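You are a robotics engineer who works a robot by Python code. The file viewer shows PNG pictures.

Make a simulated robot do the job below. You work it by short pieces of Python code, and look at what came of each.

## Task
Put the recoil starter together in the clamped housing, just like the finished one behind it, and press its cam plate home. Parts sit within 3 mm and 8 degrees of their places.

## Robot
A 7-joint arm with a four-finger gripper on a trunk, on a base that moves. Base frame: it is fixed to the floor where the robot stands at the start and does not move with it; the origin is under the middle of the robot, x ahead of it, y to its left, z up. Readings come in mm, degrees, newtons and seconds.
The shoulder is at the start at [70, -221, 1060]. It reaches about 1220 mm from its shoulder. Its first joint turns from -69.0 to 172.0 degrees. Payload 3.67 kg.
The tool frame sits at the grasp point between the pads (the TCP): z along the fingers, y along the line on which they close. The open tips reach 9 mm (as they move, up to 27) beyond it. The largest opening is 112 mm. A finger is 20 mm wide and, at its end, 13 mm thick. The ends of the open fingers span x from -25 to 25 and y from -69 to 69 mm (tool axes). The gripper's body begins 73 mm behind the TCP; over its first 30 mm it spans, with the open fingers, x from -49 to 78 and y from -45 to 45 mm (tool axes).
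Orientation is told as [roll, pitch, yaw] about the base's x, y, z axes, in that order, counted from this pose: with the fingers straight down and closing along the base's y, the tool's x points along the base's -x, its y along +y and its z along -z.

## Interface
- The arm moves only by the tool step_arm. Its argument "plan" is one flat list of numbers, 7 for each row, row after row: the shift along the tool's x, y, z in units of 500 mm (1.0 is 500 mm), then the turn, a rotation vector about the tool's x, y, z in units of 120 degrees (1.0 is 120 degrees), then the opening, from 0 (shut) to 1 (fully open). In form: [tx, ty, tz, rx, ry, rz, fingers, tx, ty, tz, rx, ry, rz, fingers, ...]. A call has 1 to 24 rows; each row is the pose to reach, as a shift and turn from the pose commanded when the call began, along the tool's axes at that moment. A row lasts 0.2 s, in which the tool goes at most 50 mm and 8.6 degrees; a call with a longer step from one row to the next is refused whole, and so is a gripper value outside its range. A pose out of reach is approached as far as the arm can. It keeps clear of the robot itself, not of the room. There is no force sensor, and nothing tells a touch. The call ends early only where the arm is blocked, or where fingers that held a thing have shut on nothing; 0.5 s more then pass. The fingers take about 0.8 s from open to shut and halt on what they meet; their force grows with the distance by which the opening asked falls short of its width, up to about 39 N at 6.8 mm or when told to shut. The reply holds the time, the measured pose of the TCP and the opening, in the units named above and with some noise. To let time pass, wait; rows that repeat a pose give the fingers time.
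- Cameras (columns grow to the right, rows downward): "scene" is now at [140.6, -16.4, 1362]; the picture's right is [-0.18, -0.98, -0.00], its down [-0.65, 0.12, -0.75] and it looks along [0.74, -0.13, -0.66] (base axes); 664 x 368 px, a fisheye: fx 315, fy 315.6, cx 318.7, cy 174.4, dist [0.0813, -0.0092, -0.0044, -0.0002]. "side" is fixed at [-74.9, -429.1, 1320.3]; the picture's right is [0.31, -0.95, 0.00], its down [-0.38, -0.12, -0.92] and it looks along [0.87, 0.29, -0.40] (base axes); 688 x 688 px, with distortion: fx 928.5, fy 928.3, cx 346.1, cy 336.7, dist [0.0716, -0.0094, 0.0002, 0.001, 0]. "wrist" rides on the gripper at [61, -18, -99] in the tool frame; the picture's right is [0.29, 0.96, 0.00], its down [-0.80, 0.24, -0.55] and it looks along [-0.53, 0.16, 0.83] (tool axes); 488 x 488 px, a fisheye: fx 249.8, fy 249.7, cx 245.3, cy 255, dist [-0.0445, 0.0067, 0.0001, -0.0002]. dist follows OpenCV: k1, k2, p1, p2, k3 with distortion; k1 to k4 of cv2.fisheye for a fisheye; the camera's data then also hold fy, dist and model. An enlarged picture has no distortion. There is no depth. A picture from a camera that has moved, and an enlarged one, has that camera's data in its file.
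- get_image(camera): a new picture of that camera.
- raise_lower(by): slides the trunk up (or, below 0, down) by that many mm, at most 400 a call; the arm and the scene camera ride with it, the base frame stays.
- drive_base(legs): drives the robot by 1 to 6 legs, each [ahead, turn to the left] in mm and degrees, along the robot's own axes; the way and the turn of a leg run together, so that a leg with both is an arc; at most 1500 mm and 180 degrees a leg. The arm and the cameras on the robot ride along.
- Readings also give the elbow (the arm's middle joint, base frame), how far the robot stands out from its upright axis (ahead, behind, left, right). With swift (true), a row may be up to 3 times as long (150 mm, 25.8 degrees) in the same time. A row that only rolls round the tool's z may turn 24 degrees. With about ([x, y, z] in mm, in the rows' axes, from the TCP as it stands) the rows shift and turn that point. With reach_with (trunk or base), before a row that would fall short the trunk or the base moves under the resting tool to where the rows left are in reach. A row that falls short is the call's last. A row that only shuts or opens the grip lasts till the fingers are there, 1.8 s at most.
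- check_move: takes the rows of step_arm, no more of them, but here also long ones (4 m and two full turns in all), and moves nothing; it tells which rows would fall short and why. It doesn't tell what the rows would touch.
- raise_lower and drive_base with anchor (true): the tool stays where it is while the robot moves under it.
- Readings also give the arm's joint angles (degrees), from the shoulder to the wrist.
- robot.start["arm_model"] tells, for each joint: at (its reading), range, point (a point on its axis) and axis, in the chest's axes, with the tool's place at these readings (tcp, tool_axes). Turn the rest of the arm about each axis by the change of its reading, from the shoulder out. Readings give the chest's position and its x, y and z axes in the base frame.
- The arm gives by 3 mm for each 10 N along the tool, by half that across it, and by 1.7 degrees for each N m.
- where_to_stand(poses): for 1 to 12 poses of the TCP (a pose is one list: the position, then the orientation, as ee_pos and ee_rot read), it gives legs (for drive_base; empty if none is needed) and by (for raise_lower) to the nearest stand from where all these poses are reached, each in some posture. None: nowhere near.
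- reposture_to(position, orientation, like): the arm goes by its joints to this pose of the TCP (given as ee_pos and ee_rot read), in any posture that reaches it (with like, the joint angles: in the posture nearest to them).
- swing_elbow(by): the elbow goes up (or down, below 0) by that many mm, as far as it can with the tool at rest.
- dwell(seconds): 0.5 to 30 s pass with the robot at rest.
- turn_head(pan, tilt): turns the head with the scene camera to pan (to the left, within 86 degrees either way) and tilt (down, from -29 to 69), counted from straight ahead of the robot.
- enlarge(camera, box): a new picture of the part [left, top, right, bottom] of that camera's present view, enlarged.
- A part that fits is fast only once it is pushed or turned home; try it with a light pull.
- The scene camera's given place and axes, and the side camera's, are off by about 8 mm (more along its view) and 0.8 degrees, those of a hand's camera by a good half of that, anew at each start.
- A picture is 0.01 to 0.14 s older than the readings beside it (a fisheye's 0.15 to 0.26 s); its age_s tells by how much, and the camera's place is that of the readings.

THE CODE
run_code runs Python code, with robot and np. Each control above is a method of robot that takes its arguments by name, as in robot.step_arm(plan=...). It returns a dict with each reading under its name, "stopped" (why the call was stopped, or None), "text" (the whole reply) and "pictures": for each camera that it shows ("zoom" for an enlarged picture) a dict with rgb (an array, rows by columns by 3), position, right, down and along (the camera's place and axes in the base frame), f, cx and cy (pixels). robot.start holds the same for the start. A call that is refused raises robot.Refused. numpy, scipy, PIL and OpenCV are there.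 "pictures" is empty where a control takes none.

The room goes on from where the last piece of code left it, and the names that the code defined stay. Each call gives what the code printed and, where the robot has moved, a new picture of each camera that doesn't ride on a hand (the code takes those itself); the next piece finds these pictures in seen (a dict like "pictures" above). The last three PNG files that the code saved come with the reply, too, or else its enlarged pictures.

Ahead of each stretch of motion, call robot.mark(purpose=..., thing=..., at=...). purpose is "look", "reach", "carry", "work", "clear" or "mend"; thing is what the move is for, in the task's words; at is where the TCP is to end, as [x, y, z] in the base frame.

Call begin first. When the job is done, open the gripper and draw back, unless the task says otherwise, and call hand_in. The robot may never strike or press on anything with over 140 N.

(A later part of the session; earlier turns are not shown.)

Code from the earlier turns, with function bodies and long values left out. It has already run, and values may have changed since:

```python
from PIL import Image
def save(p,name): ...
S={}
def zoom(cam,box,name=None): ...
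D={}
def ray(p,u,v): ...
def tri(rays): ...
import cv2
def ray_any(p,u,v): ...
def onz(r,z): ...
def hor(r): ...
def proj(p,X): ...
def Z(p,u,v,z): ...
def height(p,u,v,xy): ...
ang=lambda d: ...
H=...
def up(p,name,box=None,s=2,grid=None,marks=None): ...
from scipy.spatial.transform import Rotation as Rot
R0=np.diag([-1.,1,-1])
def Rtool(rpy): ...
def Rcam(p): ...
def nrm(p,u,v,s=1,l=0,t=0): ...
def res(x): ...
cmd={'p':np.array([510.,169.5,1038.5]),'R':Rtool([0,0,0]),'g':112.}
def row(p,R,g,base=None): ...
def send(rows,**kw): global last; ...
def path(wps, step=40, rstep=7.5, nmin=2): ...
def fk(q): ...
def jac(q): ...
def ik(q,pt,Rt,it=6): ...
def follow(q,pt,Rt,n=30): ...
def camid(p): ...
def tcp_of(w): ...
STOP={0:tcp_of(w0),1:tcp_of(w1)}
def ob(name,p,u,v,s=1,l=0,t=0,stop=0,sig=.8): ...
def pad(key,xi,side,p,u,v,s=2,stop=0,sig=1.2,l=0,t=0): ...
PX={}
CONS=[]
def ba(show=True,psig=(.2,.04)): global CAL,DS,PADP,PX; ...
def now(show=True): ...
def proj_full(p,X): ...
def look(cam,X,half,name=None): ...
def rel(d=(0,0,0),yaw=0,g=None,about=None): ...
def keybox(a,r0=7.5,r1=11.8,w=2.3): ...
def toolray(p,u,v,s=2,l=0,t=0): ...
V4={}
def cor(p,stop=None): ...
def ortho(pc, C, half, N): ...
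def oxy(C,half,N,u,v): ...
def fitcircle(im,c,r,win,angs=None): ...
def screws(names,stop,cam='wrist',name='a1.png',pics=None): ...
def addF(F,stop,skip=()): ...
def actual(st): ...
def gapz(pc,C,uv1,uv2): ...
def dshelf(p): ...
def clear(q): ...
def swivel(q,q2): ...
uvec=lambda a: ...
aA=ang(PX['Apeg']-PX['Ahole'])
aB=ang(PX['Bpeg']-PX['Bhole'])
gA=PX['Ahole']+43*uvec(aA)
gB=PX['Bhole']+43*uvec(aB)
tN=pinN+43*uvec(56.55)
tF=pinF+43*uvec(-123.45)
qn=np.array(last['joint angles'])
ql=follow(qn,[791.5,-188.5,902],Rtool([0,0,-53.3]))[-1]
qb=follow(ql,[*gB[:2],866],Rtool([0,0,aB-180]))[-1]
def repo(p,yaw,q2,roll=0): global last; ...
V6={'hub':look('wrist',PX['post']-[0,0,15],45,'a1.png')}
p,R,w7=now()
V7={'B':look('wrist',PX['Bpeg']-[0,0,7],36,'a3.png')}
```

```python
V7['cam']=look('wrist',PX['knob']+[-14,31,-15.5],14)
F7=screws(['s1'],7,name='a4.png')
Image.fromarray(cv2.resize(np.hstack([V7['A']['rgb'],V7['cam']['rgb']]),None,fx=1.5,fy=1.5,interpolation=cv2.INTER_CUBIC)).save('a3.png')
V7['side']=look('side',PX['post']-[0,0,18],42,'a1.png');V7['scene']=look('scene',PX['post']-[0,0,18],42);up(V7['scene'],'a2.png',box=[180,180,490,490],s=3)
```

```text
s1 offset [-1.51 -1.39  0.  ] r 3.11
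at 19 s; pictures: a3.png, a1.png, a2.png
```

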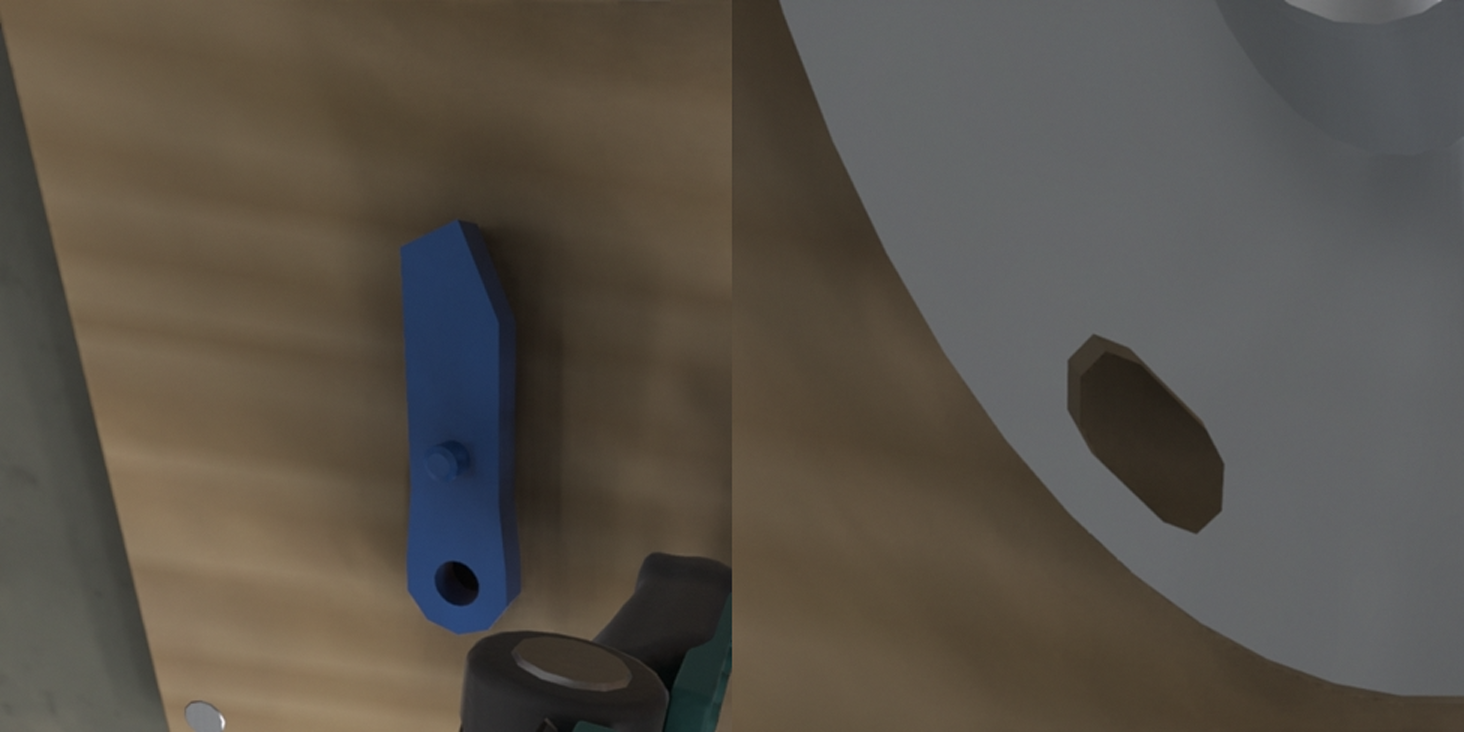

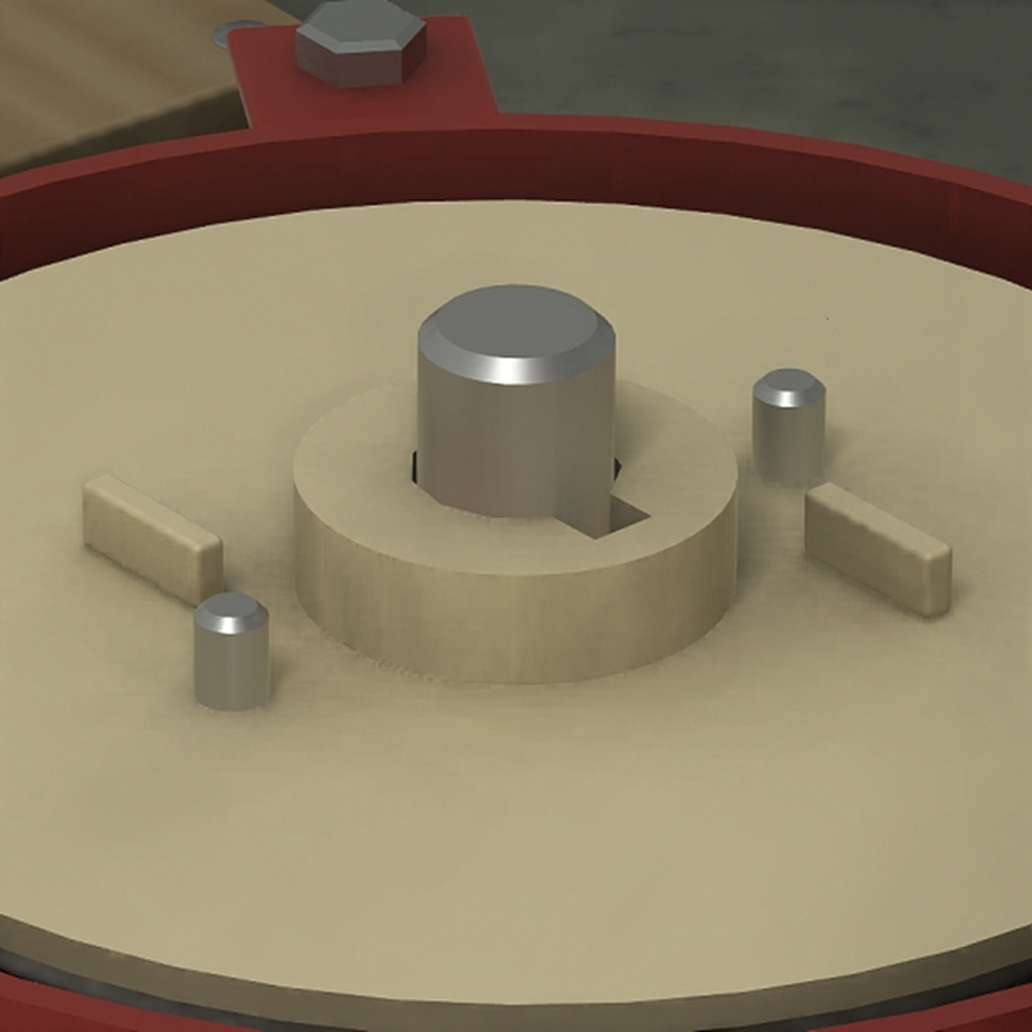

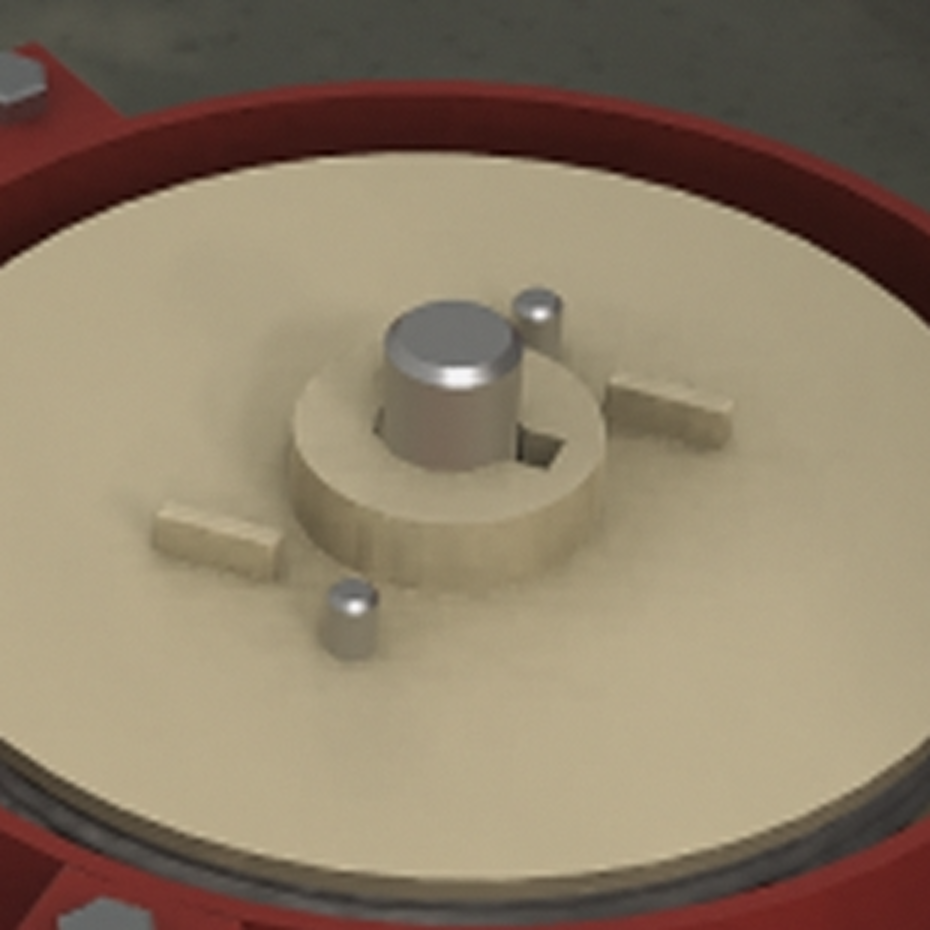

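```python
addF(F7,7)
ob('pN',V6['hub'],465,227,2,stop=6);ob('pF',V6['hub'],491,793,2,stop=6);ob('post',V6['hub'],482,596,2,stop=6,sig=1.2)
ob('pN',V7['side'],231,605,1.5);ob('pF',V7['side'],789,380,1.5);ob('post',V7['side'],517,321,1.5)
ob('pN',V7['scene'],353,590,3,180,180);ob('pF',V7['scene'],538,299,3,180,180);ob('post',V7['scene'],454,336,3,180,180)
ob('Bhole',V7['B'],553,348,2,stop=7);ob('Bpeg',V7['B'],491,574,2,stop=7);ob('Ahole',V7['A'],457,583,1.5,stop=7);ob('Apeg',V7['A'],441,463,1.5,stop=7)
for n,a,b,c in [('Bt1',(391,835),(291,491),(80,159)),('Bt2',(474,817),(344,511),(65,172))]:
    ob(n,V7['B'],*a,2,stop=7);ob(n,D['paw'],*b);ob(n,V4['A'],*c,stop=4)
for n,a,b,c in [('At1',(459,220),(336,189),(373,368)),('At2',(401,247),(287,177),(390,361))]:
    ob(n,V7['A'],*a,1.5,stop=7);ob(n,D['paw'],*b);ob(n,V4['A'],*c,stop=4)
ob('slot1',V7['cam'],1146-732,435,1.5,stop=7,sig=2);ob('slot1',D['cam'],134,346);ob('slot1',S['paw'],297,222);ob('slot1',V4['cam'],1285-976,163,stop=4)
ob('slot2',S['paw'],441,147);ob('slot2',V4['cam'],1283-976,317,stop=4);ob('knob',V4['cam'],1246-976,269,stop=4,sig=1.5)
CONS.append(lambda X:[(X['slot1'][2]-X['slot2'][2])/.1,(X['pN'][2]-X['pF'][2])/.15]+list((X['slot1']+X['slot2']-2*X['knob'])[:2]/.2))
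ba(False,psig=(.6,.04));pa,Ra=actual(7);print('actual',pa,Rot.from_matrix(Ra@R0.T).as_euler('xyz',degrees=True))
for k in ['post','pN','pF','Ahole','Apeg','At1','Bhole','Bpeg','Bt1','knob','slot1','slot2']: print(k,PX[k],'tool',Ra.T@(PX[k]-pa))
print('pins',ang(PX['pN']-PX['pF']),np.linalg.norm(PX['pN']-PX['pF']),'slots',ang(PX['slot1']-PX['slot2']),np.linalg.norm(PX['slot1']-PX['slot2']))
def outline(pc,s,H,Pg,uvs):
    e1=(Pg-H)[:2];e1=e1/np.linalg.norm(e1);e2=np.array([-e1[1],e1[0]]);print('dir',ang(e1),np.linalg.norm((Pg-H)[:2]))
    for u,v in uvs:
        d=(Z(pc,(u+.5)/s-.5,(v+.5)/s-.5,H[2])-H)[:2];print((round(d@e1,2).item(),round(d@e2,2).item()),end=' ')
    print()
outline(cor(V7['B'],7),2,PX['Bhole'],PX['Bpeg'],[(391,835),(474,817),(540,620),(577,512),(644,347),(631,285),(585,246),(523,248),(477,294),(443,467),(415,560),(371,718),(514,348),(592,346)])
outline(cor(V7['A'],7),1.5,PX['Ahole'],PX['Apeg'],[(459,220),(401,247),(411,480),(407,590),(506,595),(499,495),(499,322)])
pc=cor(V6['hub'],6);e1=(PX['pN']-PX['pF']);e1/=np.linalg.norm(e1);et=np.array([e1[1],-e1[0],0])
for uv in [(595,288),(748,279),(597,315),(747,306)]:
    d=Z(pc,(uv[0]+.5)/2-.5,(uv[1]+.5)/2-.5,PX['pN'][2]-2)-PX['pN'];print('rib t,s',round(d@et,2),round(d@e1,2))
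pc=cor(V7['side']);print('face',height(pc,232/1.5,693/1.5,PX['pN']));zf=height(pc,232/1.5,693/1.5,PX['pN']);x=Z(pc,932/1.5,617/1.5,zf);print('rib top',height(pc,933/1.5,553/1.5,x))
pc=cor(V7['cam'],7)
for u,v in [(1094,334),(1130,347),(1196,414),(1224,464),(1222,510),(1197,533),(1163,521),(1095,455),(1067,407),(1068,361)]:
    d=Z(pc,(u-732+.5)/1.5-.5,(v+.5)/1.5-.5,PX['slot1'][2])-PX['knob'];print((round(np.linalg.norm(d[:2]),1).item(),round(ang(d),1).item()),end=' ')
```

```text
rms 0.7003645682214809
[[ -2.78   0.53   5.83   0.1    0.13   0.82]
 [  1.77   1.74 -11.41   0.06  -0.03  -0.25]
 [ -0.62   5.     3.85   0.25   0.05   0.49]] 
 [[1.28 1.31 1.39 0.07 0.07 0.05]
 [1.06 0.83 1.   0.05 0.07 0.05]
 [0.13 0.28 0.49 0.06 0.05 0.05]] 
wrist mount [ 54.79 -16.78 -98.57] hw 9.918594402535087 {'0': array([56.63,  9.01]), '1': array([31.02, 24.15]), '2': array([24.26, 25.91])} {0: array([ 0.13,  0.51,  0.2 , -0.03, -0.02,  0.04]), 1: array([-1.97, -0.59, -1.38,  0.05,  0.06, -0.01]), 2: array([-0.04, -0.41,  0.01,  0.  , -0.01, -0.  ]), 3: array([ 0.42,  0.83,  0.78,  0.  , -0.01,  0.  ]), 4: array([ 0.17, -1.45,  0.08, -0.01,  0.  ,  0.07]), 5: array([ 0.08,  0.1 , -0.26,  0.01, -0.01, -0.01]), 6: array([-0.1 ,  0.19, -0.07,  0.  ,  0.  ,  0.  ]), 7: array([ 0.44,  0.42,  0.3 ,  0.  , -0.01, -0.11])}
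  outlier Bpeg scene 0 [ 0.96 -2.54]
  outlier Tb+ scene 0 [-0.72 -2.6 ]
  outlier At2 wrist 7 [ 0.09 -3.16]
  outlier At2 wrist 4 [-1.4  -3.17]
actual [ 589.25 -334.72  867.34] [ -0.12   0.03 135.47]
post [ 791.48 -188.94  855.85] tool [  41.9  -245.72   12.03]
pN [ 766.55 -172.31  840.43] tool [  12.47 -240.06   27.43]
pF [ 816.48 -205.37  840.45] tool [  71.24 -251.51   27.46]
Ahole [ 632.95 -300.15  817.45] tool [  6.89 -55.18  50.01]
Apeg [ 646.27 -310.71  824.04] tool [ 23.78 -57.02  43.43]
At1 [ 666.86 -328.14  817.36] tool [ 50.68 -59.01  50.12]
Bhole [ 620.23 -366.13  817.44] tool [44.09  0.78 49.92]
Bpeg [ 608.14 -354.11  824.24] tool [27.04  0.67 43.11]
Bt1 [ 589.75 -334.55  817.53] tool [ 0.22 -0.37 49.81]
knob [ 708.21 -379.32  839.34] tool [116.07 -51.58  28.16]
slot1 [ 694.05 -347.91  824.77] tool [ 83.93 -64.    42.74]
slot2 [ 722.44 -410.81  824.75] tool [148.29 -39.08  42.74]
pins 146.49116744278956 59.87707154629552 slots 114.29961018226928 69.00995890071141
dir 135.15754498981792 17.05087195542956
(43.84, -0.89) (39.84, 6.23) (20.7, 6.18) (11.22, 6.22) (-2.32, 7.1) (-6.18, 4.46) (-7.67, -0.05) (-6.13, -4.75) (-2.02, -7.26) (11.1, -5.99) (19.01, -6.07) (33.5, -5.9) (0.81, -3.12) (-1.17, 2.98) 
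dir -38.39585063066983 16.992039583973888
(43.93, -0.9) (39.9, 6.24) (13.0, 6.14) (-2.31, 7.35) (-0.46, -7.05) (13.21, -5.94) (34.06, -5.81) 
rib t,s 12.18 -6.53
rib t,s 26.78 -6.55
rib t,s 12.36 -9.03
rib t,s 26.8 -9.03
face 832.4233549881085
rib top 838.2729277447528
(32.7, 104.4) (31.3, 108.4) (31.3, 118.4) (32.7, 123.3) (35.1, 124.3) (37.3, 122.2) (38.0, 118.4) (38.0, 109.8) (37.3, 105.5) (35.2, 103.5)
at 19 s; pictures: none, as the robot has not moved
```

```python
r=send([rel([-.4,-.4,-9],-.2,g=24),rel([-.5,-.5,-21],-.3,g=20),rel([-.5,-.5,-28.9],-.3,g=20),rel([-.5,-.5,-28.9],-.3,g=7.5)])
p,R,w8=now();STOP[8]=(p,R)
V8={'B':look('wrist',PX['Bpeg']-[0,0,7],36,'a1.png'),'A':look('wrist',PX['Apeg']-[0,0,7],36),'side':look('side',PX['Bt1']+[0,0,5],55,'a2.png')}
F8=screws(['s1'],8,name='a4.png');up(V8['A'],'a3.png');up(V8['B'],'a1.png');up(V8['side'],'a2.png',s=1.5)
```

```text
rows 4 stopped None t 21.9 
 cmd [ 589.19 -335.75  839.1 ] [  0.     0.   135.43] 7.5 
 got [589.9, -335.7, 840.5] [0.0, 0.0, 135.5] 12.2 
 q [149.6, 8.8, -9.2, 124.5, -6.6, -24.2, -141.8] elbow [361.5, -307.7, 1483.4] chest [0.6, -0.1, 1059.9]
 true tcp [ 588.56 -334.09  838.58] [ -0.19  -0.04 135.48] err [-0.63  1.66 -0.52] [ 0.16 -0.1   0.05]
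s1 offset [1.56 0.71 0.  ] r 3.13
at 22 s; pictures: scene, side, a3.png, a1.png, a2.png
```

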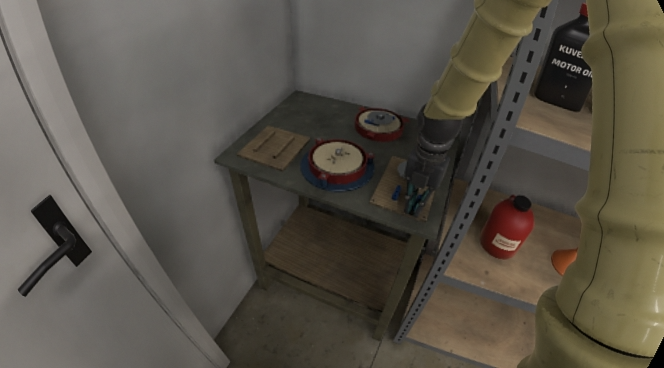

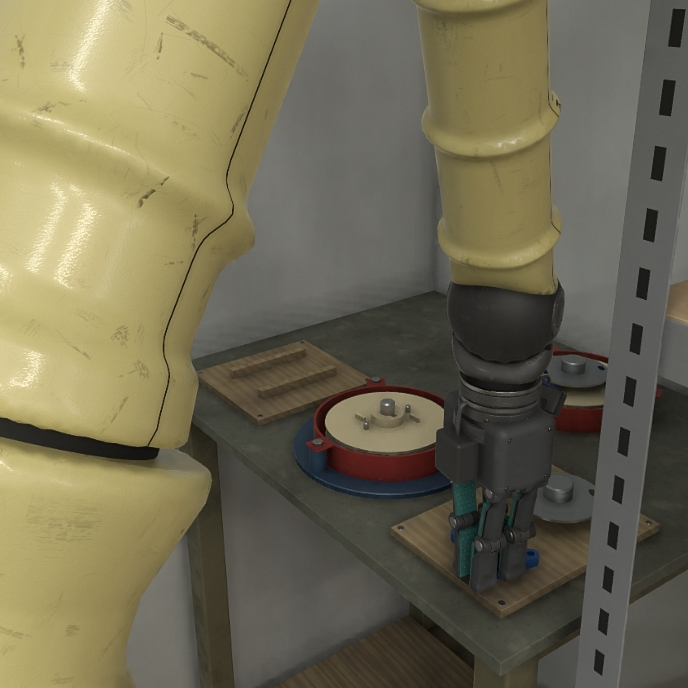

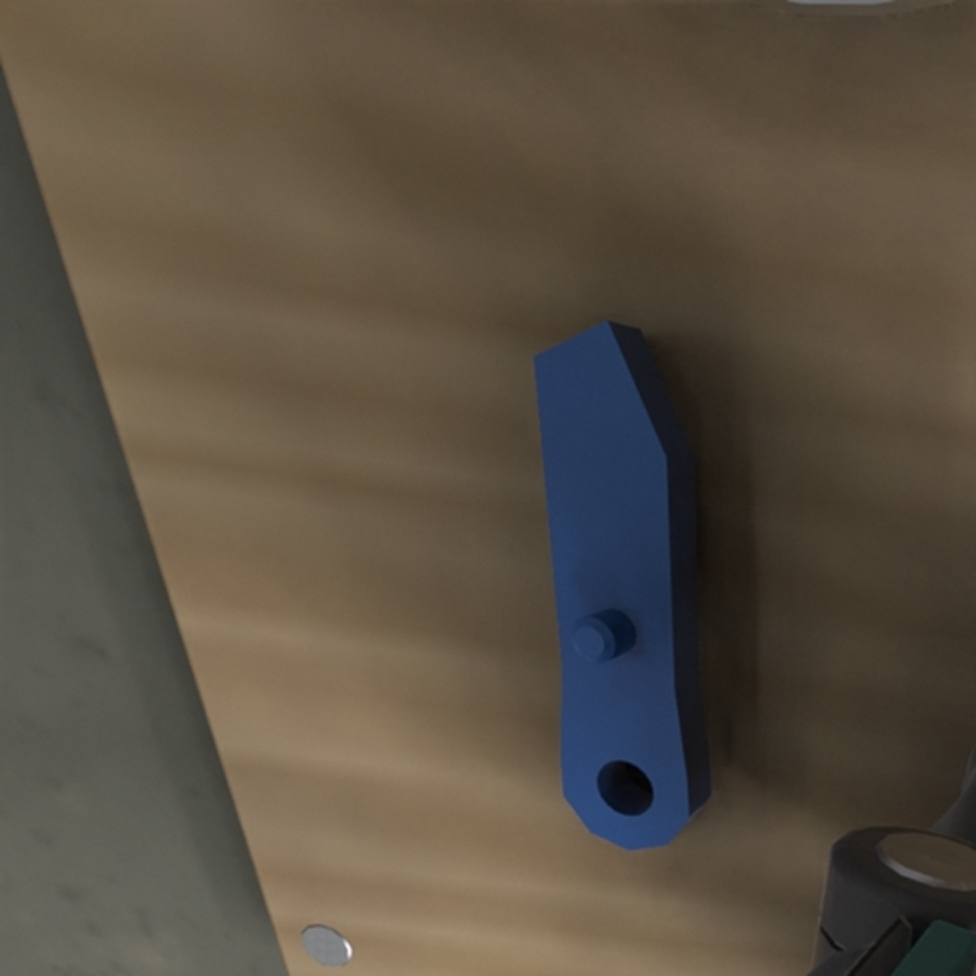

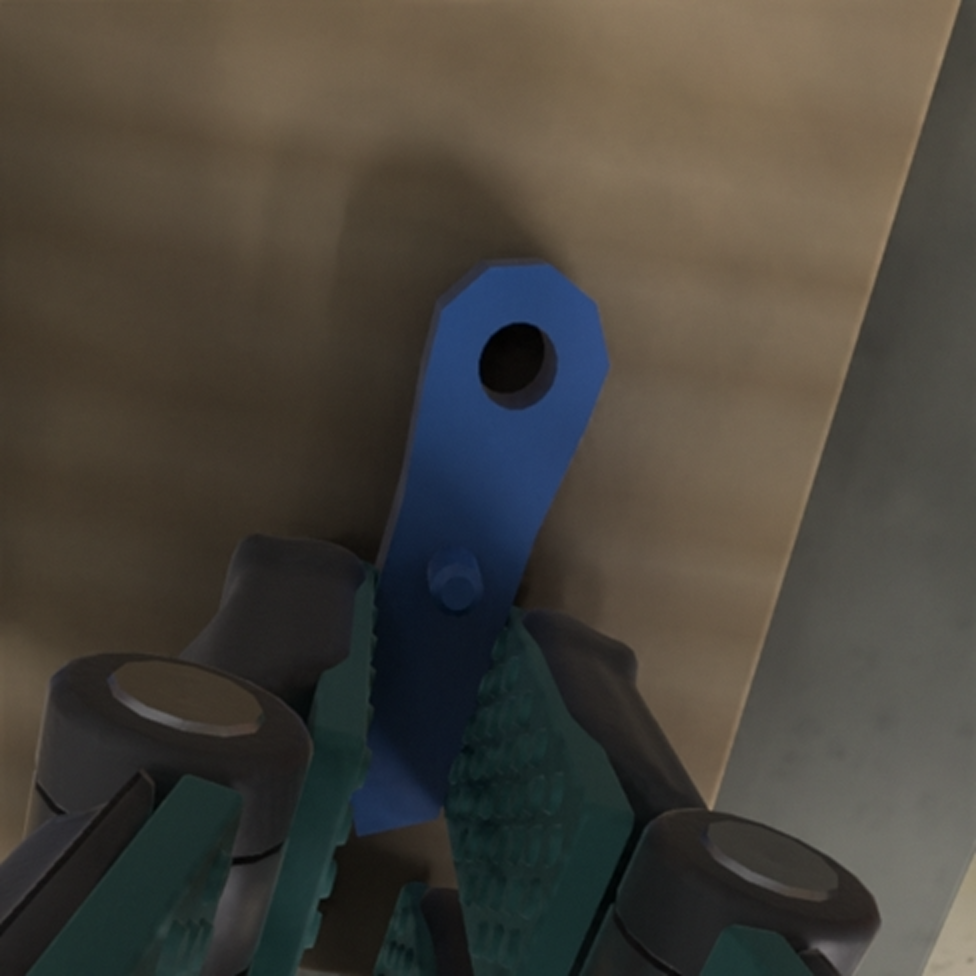

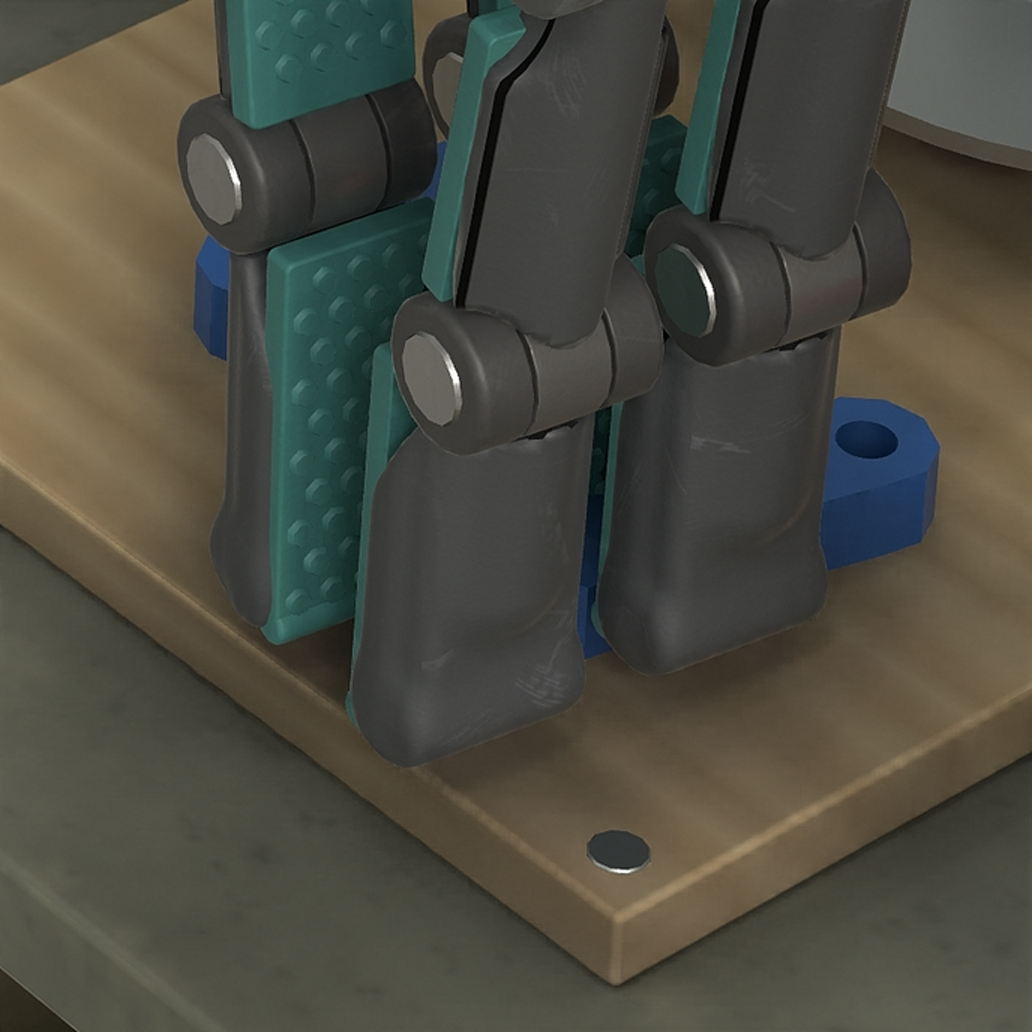

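```python
addF(F8,8);ob('Ahole',V8['A'],625,788,2,stop=8);ob('Apeg',V8['A'],589,641,2,stop=8);ob('At1',V8['A'],609,321,2,stop=8);ob('At2',V8['A'],534,356,2,stop=8)
ob('TB',V8['B'],518,366,2,stop=8);ob('TB',V8['side'],866,440,1.5,stop=8)
import io,contextlib
def qba():
    with contextlib.redirect_stdout(io.StringIO()) as f: ba(False,psig=(.6,.05))
    print([l for l in f.getvalue().splitlines() if 'rms' in l or 'outlier' in l])
qba();pa,Ra=actual(8);print('actual',pa,'TB',PX['TB'],'top by board',pa[2]-PX['Bhole'][2])
zt=PX['TB'][2];hT=onz(toolray(V8['B'],518,366),zt);pT=onz(toolray(V8['B'],457,592),zt-6.8);tT=onz(toolray(V8['B'],357,836),zt);print(hT,pT,tT,ang(hT-pT),ang(hT-tT))
yawN=56.5+.3;Rt=Rtool([0,0,yawN]);tgt=PX['pN']-Rt@hT;tgt[2]=PX['pN'][2]+4+9+zt;print(tgt)
robot.mark(purpose='carry',thing='first pawl',at=[float(tgt[0]),float(tgt[1]),865.])
g=7.5;c0=cmd['p']
rows=path([(c0+[0,0,18],[0,0,135.4],g),(c0+[30,32,48],[0,0,122],g),([*(tgt[:2]+[-20,-16]),892],[0,0,62],g),(tgt,[0,0,yawN],g)],step=32,rstep=7.5)
for p_,R_,g_ in rows: print(p_.round(),end=' ')
r=send(rows)
p,R,w9=now();STOP[9]=(p,R)
V9={'B':look('wrist',PX['pN']+[5,8,10],36,'a1.png'),'side':look('side',PX['pN']+[5,0,8],42,'a2.png')};V9['h']=look('wrist',PX['pN']+[0,0,10],12,'a3.png')
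```

```text
['rms 0.684281217696708', '  outlier Bpeg scene 0 [ 0.93 -2.54]', '  outlier At2 wrist 4 [-2.31 -3.76]']
actual [ 587.54 -334.7   838.77] TB [44.76 -0.24 21.02] top by board 21.322489024470656
[44.78 -0.22 21.02] [27.82 -0.23 14.22] [ 0.89 -1.19 21.02] 0.05155019480061155 1.270112157593987
[ 791.05 -134.54  874.45]
[ 589. -336.  848.] [ 592. -333.  866.] [ 610. -314.  884.] [ 628. -295.  888.] [ 645. -277.  889.] [ 662. -258.  890.] [ 680. -240.  891.] [ 698. -221.  891.] [ 716. -203.  892.] [ 734. -184.  892.] [ 753. -167.  892.] [ 772. -150.  892.] [ 786. -139.  880.] [ 791. -135.  874.] rows 14 stopped None t 25.2 
 cmd [ 791.05 -134.54  874.45] [ 0.   0.  56.8] 7.5 
 got [791.8, -134.9, 873.9] [0.2, -0.2, 56.8] 12.2 
 q [138.5, -12.7, -3.0, 95.4, 16.9, -44.3, -62.8] elbow [431.3, -110.5, 1416.0] chest [-0.4, -0.3, 1060.8]
 true tcp [ 790.44 -134.86  873.92] [ 0.36 -0.   56.78] err [-0.61 -0.32 -0.54] [ 0.2   0.3  -0.02]
at 25 s; pictures: scene, side, a1.png, a2.png, a3.png
```

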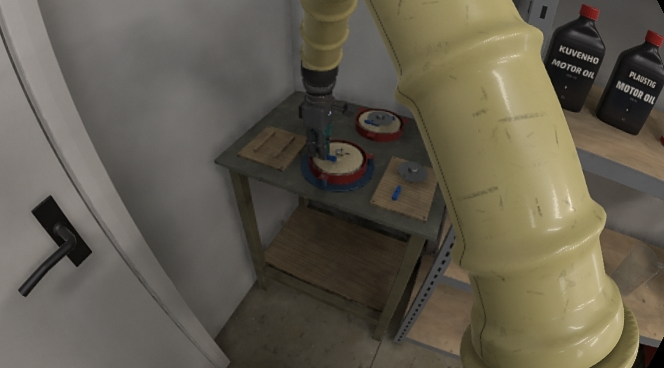

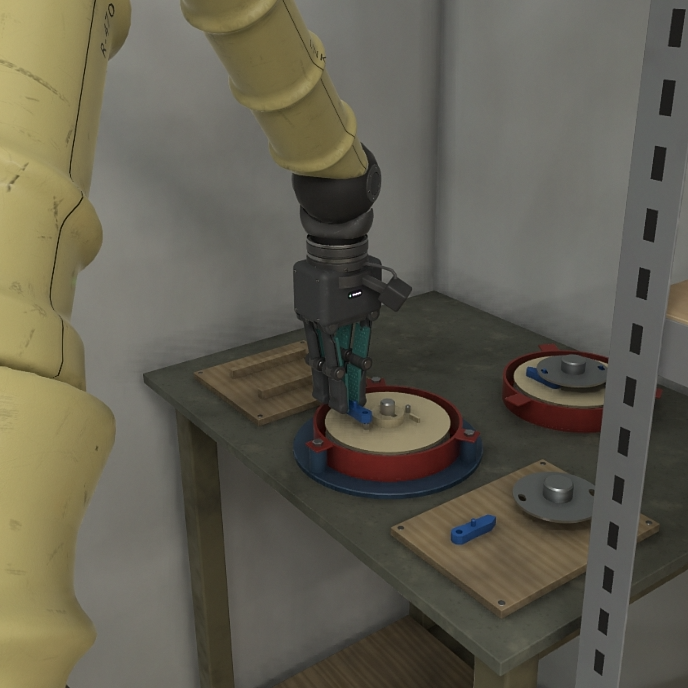

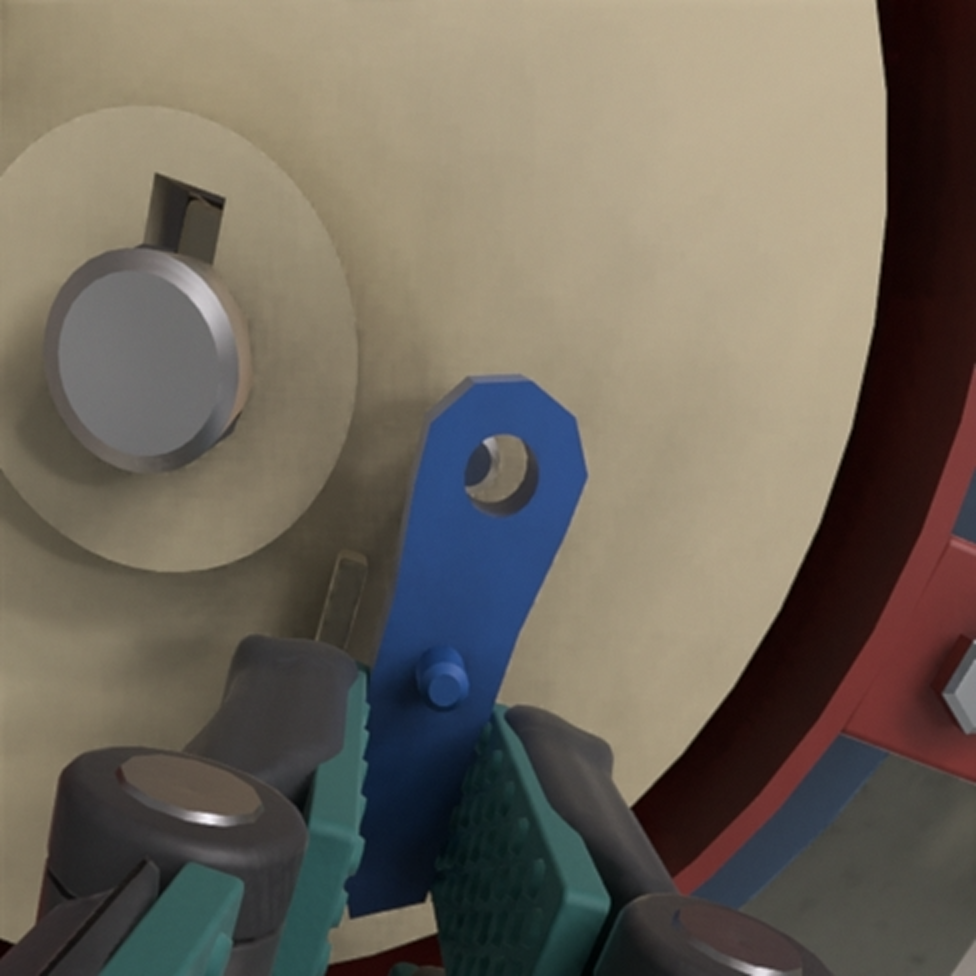

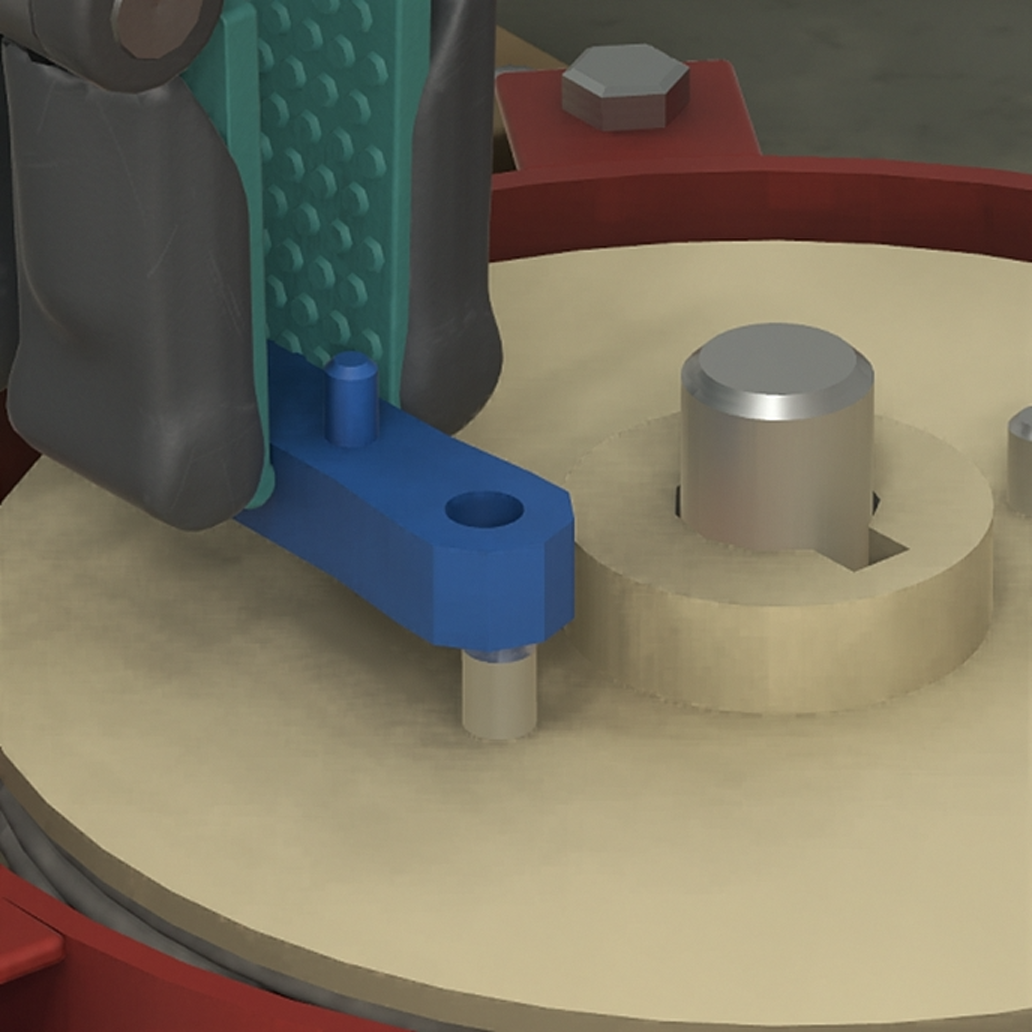

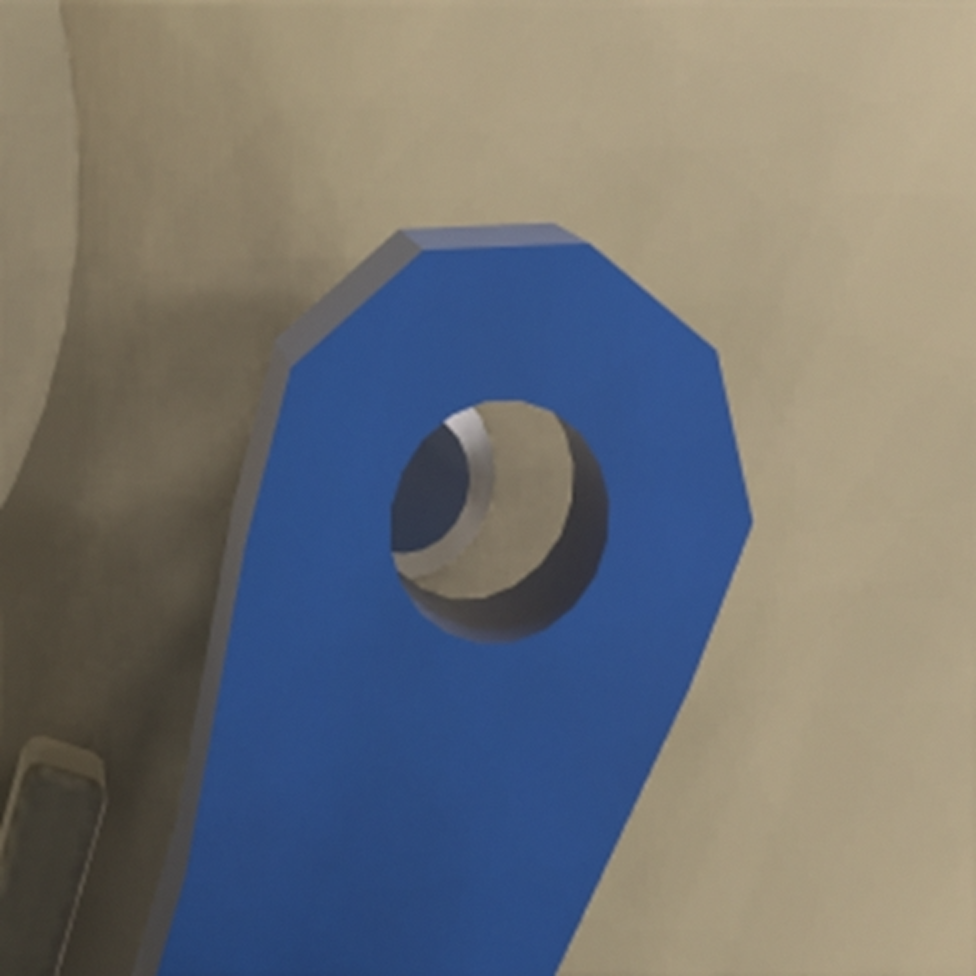

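```python
ob('TB',V9['h'],500,521,2,stop=9,sig=1.5);ob('TB',V9['side'],484,509,1.5,stop=9);ob('pN',V9['h'],412,483,2,stop=9,sig=2);ob('post',V9['B'],136,364,2,stop=9,sig=1.2)
ob('TBp',V9['B'],444,688,2,stop=9);ob('TBp',V9['side'],351,358,1.5,stop=9)
F9=screws(['s1','s2'],9,name='a1.png');addF(F9,9)
V9['F']=look('wrist',PX['pF'],12,'a2.png')
qba();pa,Ra=actual(9);print('actual',pa,Rot.from_matrix(Ra@R0.T).as_euler('xyz',degrees=True),PX['TB'],PX['TBp'])
H=pa+Ra@(PX['TB']+[0,0,9]);print('hole bottom',H,'pin',PX['pN'],'move',PX['pN']-H,'dir',ang(Ra@(PX['TBp']-PX['TB']+[0,0,6.8])))
print('direct',Ra@(onz(toolray(V9['h'],412,483),pa[2]-PX['pN'][2])-onz(toolray(V9['h'],500,521),PX['TB'][2])))
pc=cor(V9['side']);print('tip z',height(pc,258/1.5,508/1.5,pa+Ra@[25,7.3,26]),height(pc,195/1.5,531/1.5,pa+Ra@[23,14,26]))
```

```text
s1 offset [1.87 0.19 0.  ] r 3.19
Traceback (most recent call last):
  File "code33", line 3, in <module>
    F9=screws(['s1','s2'],9,name='a1.png');addF(F9,9)
  File "code21", line 28, in screws
    z=pics[n] if pics else look(cam,PX[n],16);pc=cor(z);im=ortho(pc,PX[n],10,240)
                           ~~~~^^^^^^^^^^^^^^
  File "code16", line 15, in look
    z=zoom(cam,[max(0,round(u-h)),max(0,round(v-h)),min(W,round(u+h)),min(H,round(v+h))])
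  File "code3", line 3, in zoom
    r=robot.enlarge(camera=cam,box=[int(b) for b in box]); p=r['pictures']['zoom']
Refused: -33 is not a number from 0 to 488
at 25 s; pictures: 149_zoom.png
```

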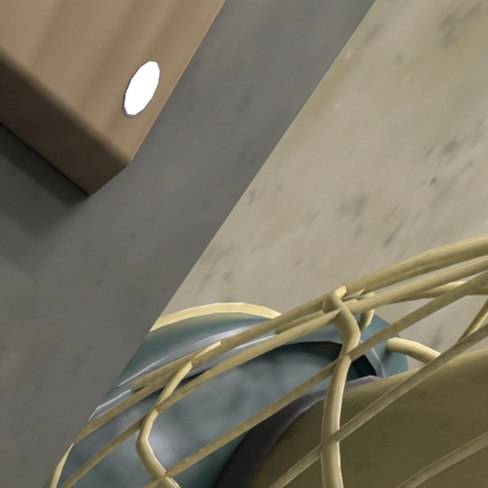

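```python
F9=screws(['s1','bolt1'],9,name='a1.png');addF(F9,9)
qba();pa,Ra=actual(9);print('actual',pa,Rot.from_matrix(Ra@R0.T).as_euler('xyz',degrees=True),PX['TB'],PX['TBp'])
H=pa+Ra@(PX['TB']+[0,0,9]);print('hole bottom',H,'pin',PX['pN'],'move',PX['pN']-H,'dir',ang(Ra@(PX['TBp']-PX['TB']+[0,0,6.8])))
print('direct',Ra@(onz(toolray(V9['h'],412,483),pa[2]-PX['pN'][2])-onz(toolray(V9['h'],500,521),PX['TB'][2])))
pc=cor(V9['side']);print('tip z',height(pc,258/1.5,508/1.5,pa+Ra@[25,7.3,26]),height(pc,195/1.5,531/1.5,pa+Ra@[23,14,26]))
```

```text
s1 offset [1.87 0.19 0.  ] r 3.19
bolt1 offset [ 1.4  -0.65  0.  ] r 5.34
['rms 0.7069761235005217', '  outlier Bpeg scene 0 [ 0.99 -2.51]', '  outlier At2 wrist 4 [-1.92 -3.62]']
actual [ 789.49 -134.4   874.29] [ 0.36  0.04 56.82] [44.7  -0.08 21.58] [27.7  -0.05 14.57]
hole bottom [ 764.91 -171.76  843.74] pin [ 766.57 -172.16  840.31] move [ 1.66 -0.4  -3.43] dir 56.89406691531391
direct [  1.53  -0.09 -12.41]
tip z 847.3489568307175 846.699679674512
at 25 s; pictures: a1.png
```

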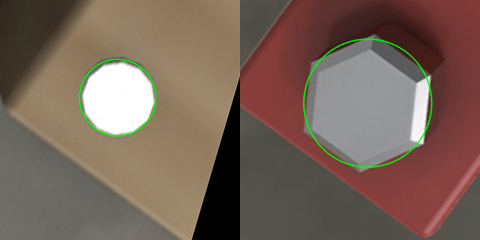

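```python
r=send([rel([1.65,-.4,-2.2])])
p,R,w10=now();STOP[10]=(p,R)
V10={'side':look('side',PX['pN']+[5,0,8],42,'a2.png')};V10['h']=look('wrist',PX['pN']+[0,0,10],12,'a3.png');V10['B']=look('wrist',PX['pN']+[5,8,10],36)
```

```text
rows 1 stopped None t 26.6 
 cmd [ 792.7  -134.94  872.25] [ 0.   0.  56.8] 7.5 
 got [793.0, -136.2, 872.7] [0.2, -0.2, 56.9] 12.2 
 q [138.3, -12.6, -3.0, 95.2, 16.8, -44.2, -62.9] elbow [435.1, -108.9, 1416.3] chest [-0.5, -0.2, 1060.8]
 true tcp [ 791.89 -134.49  871.35] [ 0.2  -0.08 56.83] err [-0.8   0.45 -0.91] [0.18 0.13 0.03]
at 27 s; pictures: scene, side, a2.png, a3.png
```

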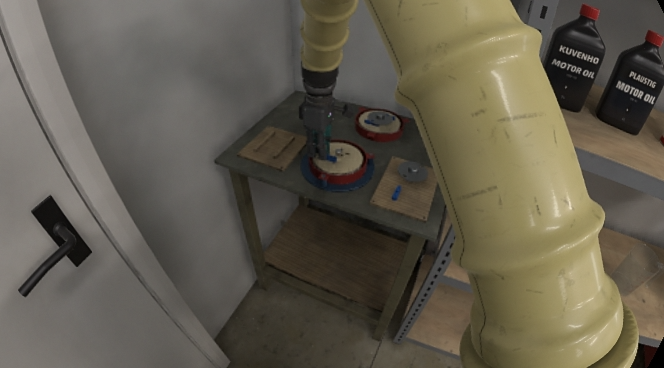

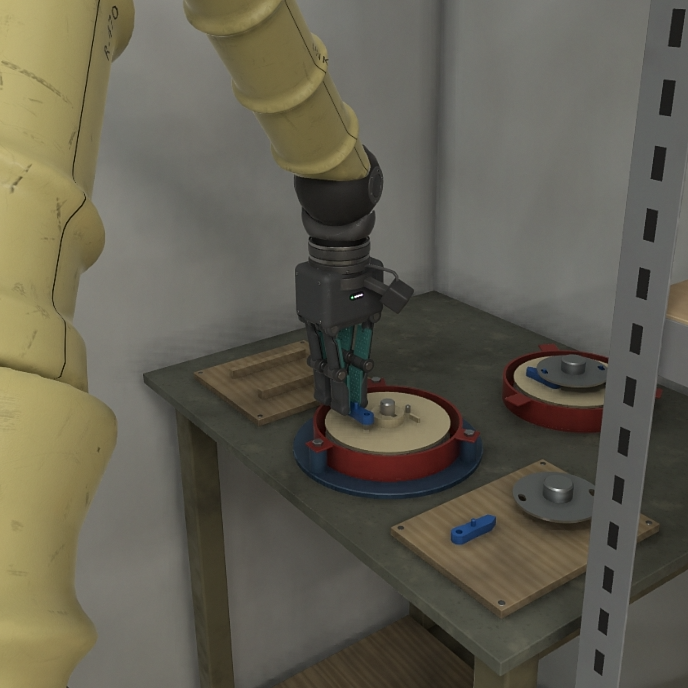

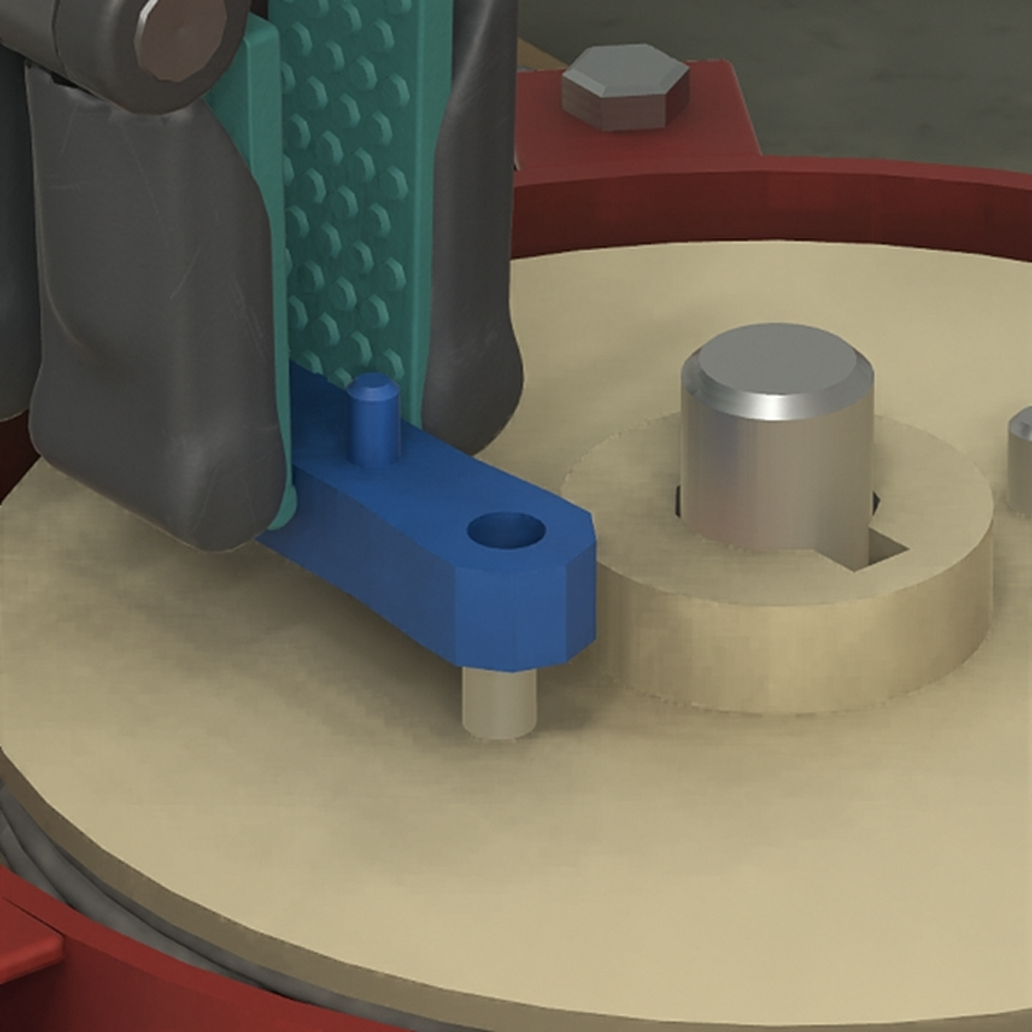

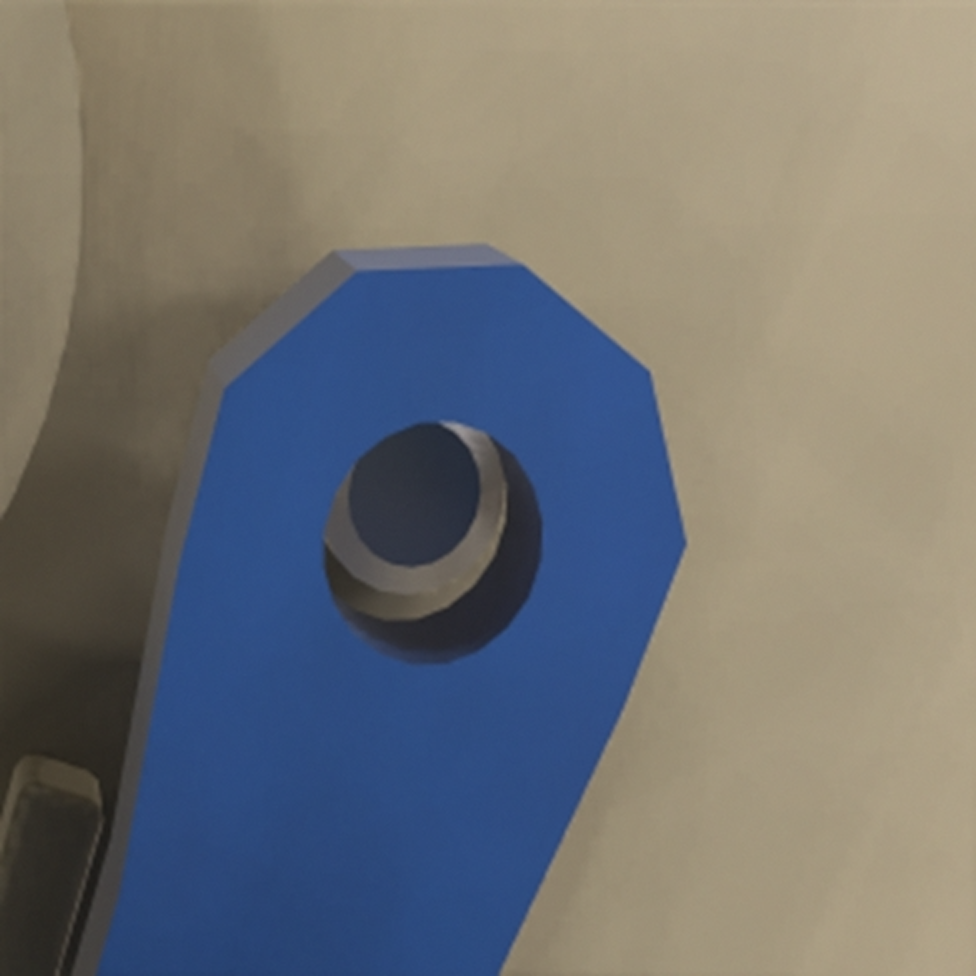

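```python
ob('TB',V10['side'],506,530,1.5,stop=10);ob('pN',V10['h'],414,494,2,stop=10,sig=1.5);ob('TBp',V10['side'],373,380,1.5,stop=10)
qba();pa,Ra=actual(10);H=pa+Ra@(PX['TB']+[0,0,9]);mv=PX['pN']-H;print(pa,H,mv)
assert np.linalg.norm(mv[:2])<1
dz=835.1-H[2];ab=H-pa;ab[2]=0
r=send([rel([mv[0],mv[1],-1],.2,about=ab),rel([mv[0],mv[1],-3],.2,about=ab),rel([mv[0],mv[1],dz],.2,about=ab)])
p,R,w11=now();STOP[11]=(p,R)
V11={'side':look('side',PX['pN']+[5,0,8],42,'a2.png')};V11['B']=look('wrist',PX['pN']+[5,8,5],36,'a1.png')
```

```text
['rms 0.7719497627628699', '  outlier Bpeg scene 0 [ 0.97 -2.5 ]', '  outlier At2 wrist 4 [-1.94 -3.61]', '  outlier pN wrist 9 [-2.57 -2.77]', '  outlier pN wrist 10 [1.56 4.68]']
[ 791.69 -135.05  871.42] [ 767.23 -172.48  840.8 ] [-0.54  0.26 -0.5 ]
rows 3 stopped None t 27.7 
 cmd [ 792.03 -134.59  866.56] [ 0.  0. 57.] 7.5 
 got [792.7, -134.9, 866.6] [0.2, -0.2, 56.9] 12.2 
 q [137.9, -12.6, -2.9, 95.3, 16.8, -43.8, -62.8] elbow [435.2, -109.2, 1411.2] chest [-0.5, -0.0, 1060.8]
 true tcp [ 791.25 -134.47  866.69] [ 0.27 -0.   56.71] err [-0.78  0.12  0.13] [ 0.15  0.22 -0.29]
at 28 s; pictures: scene, side, a2.png, a1.png
```

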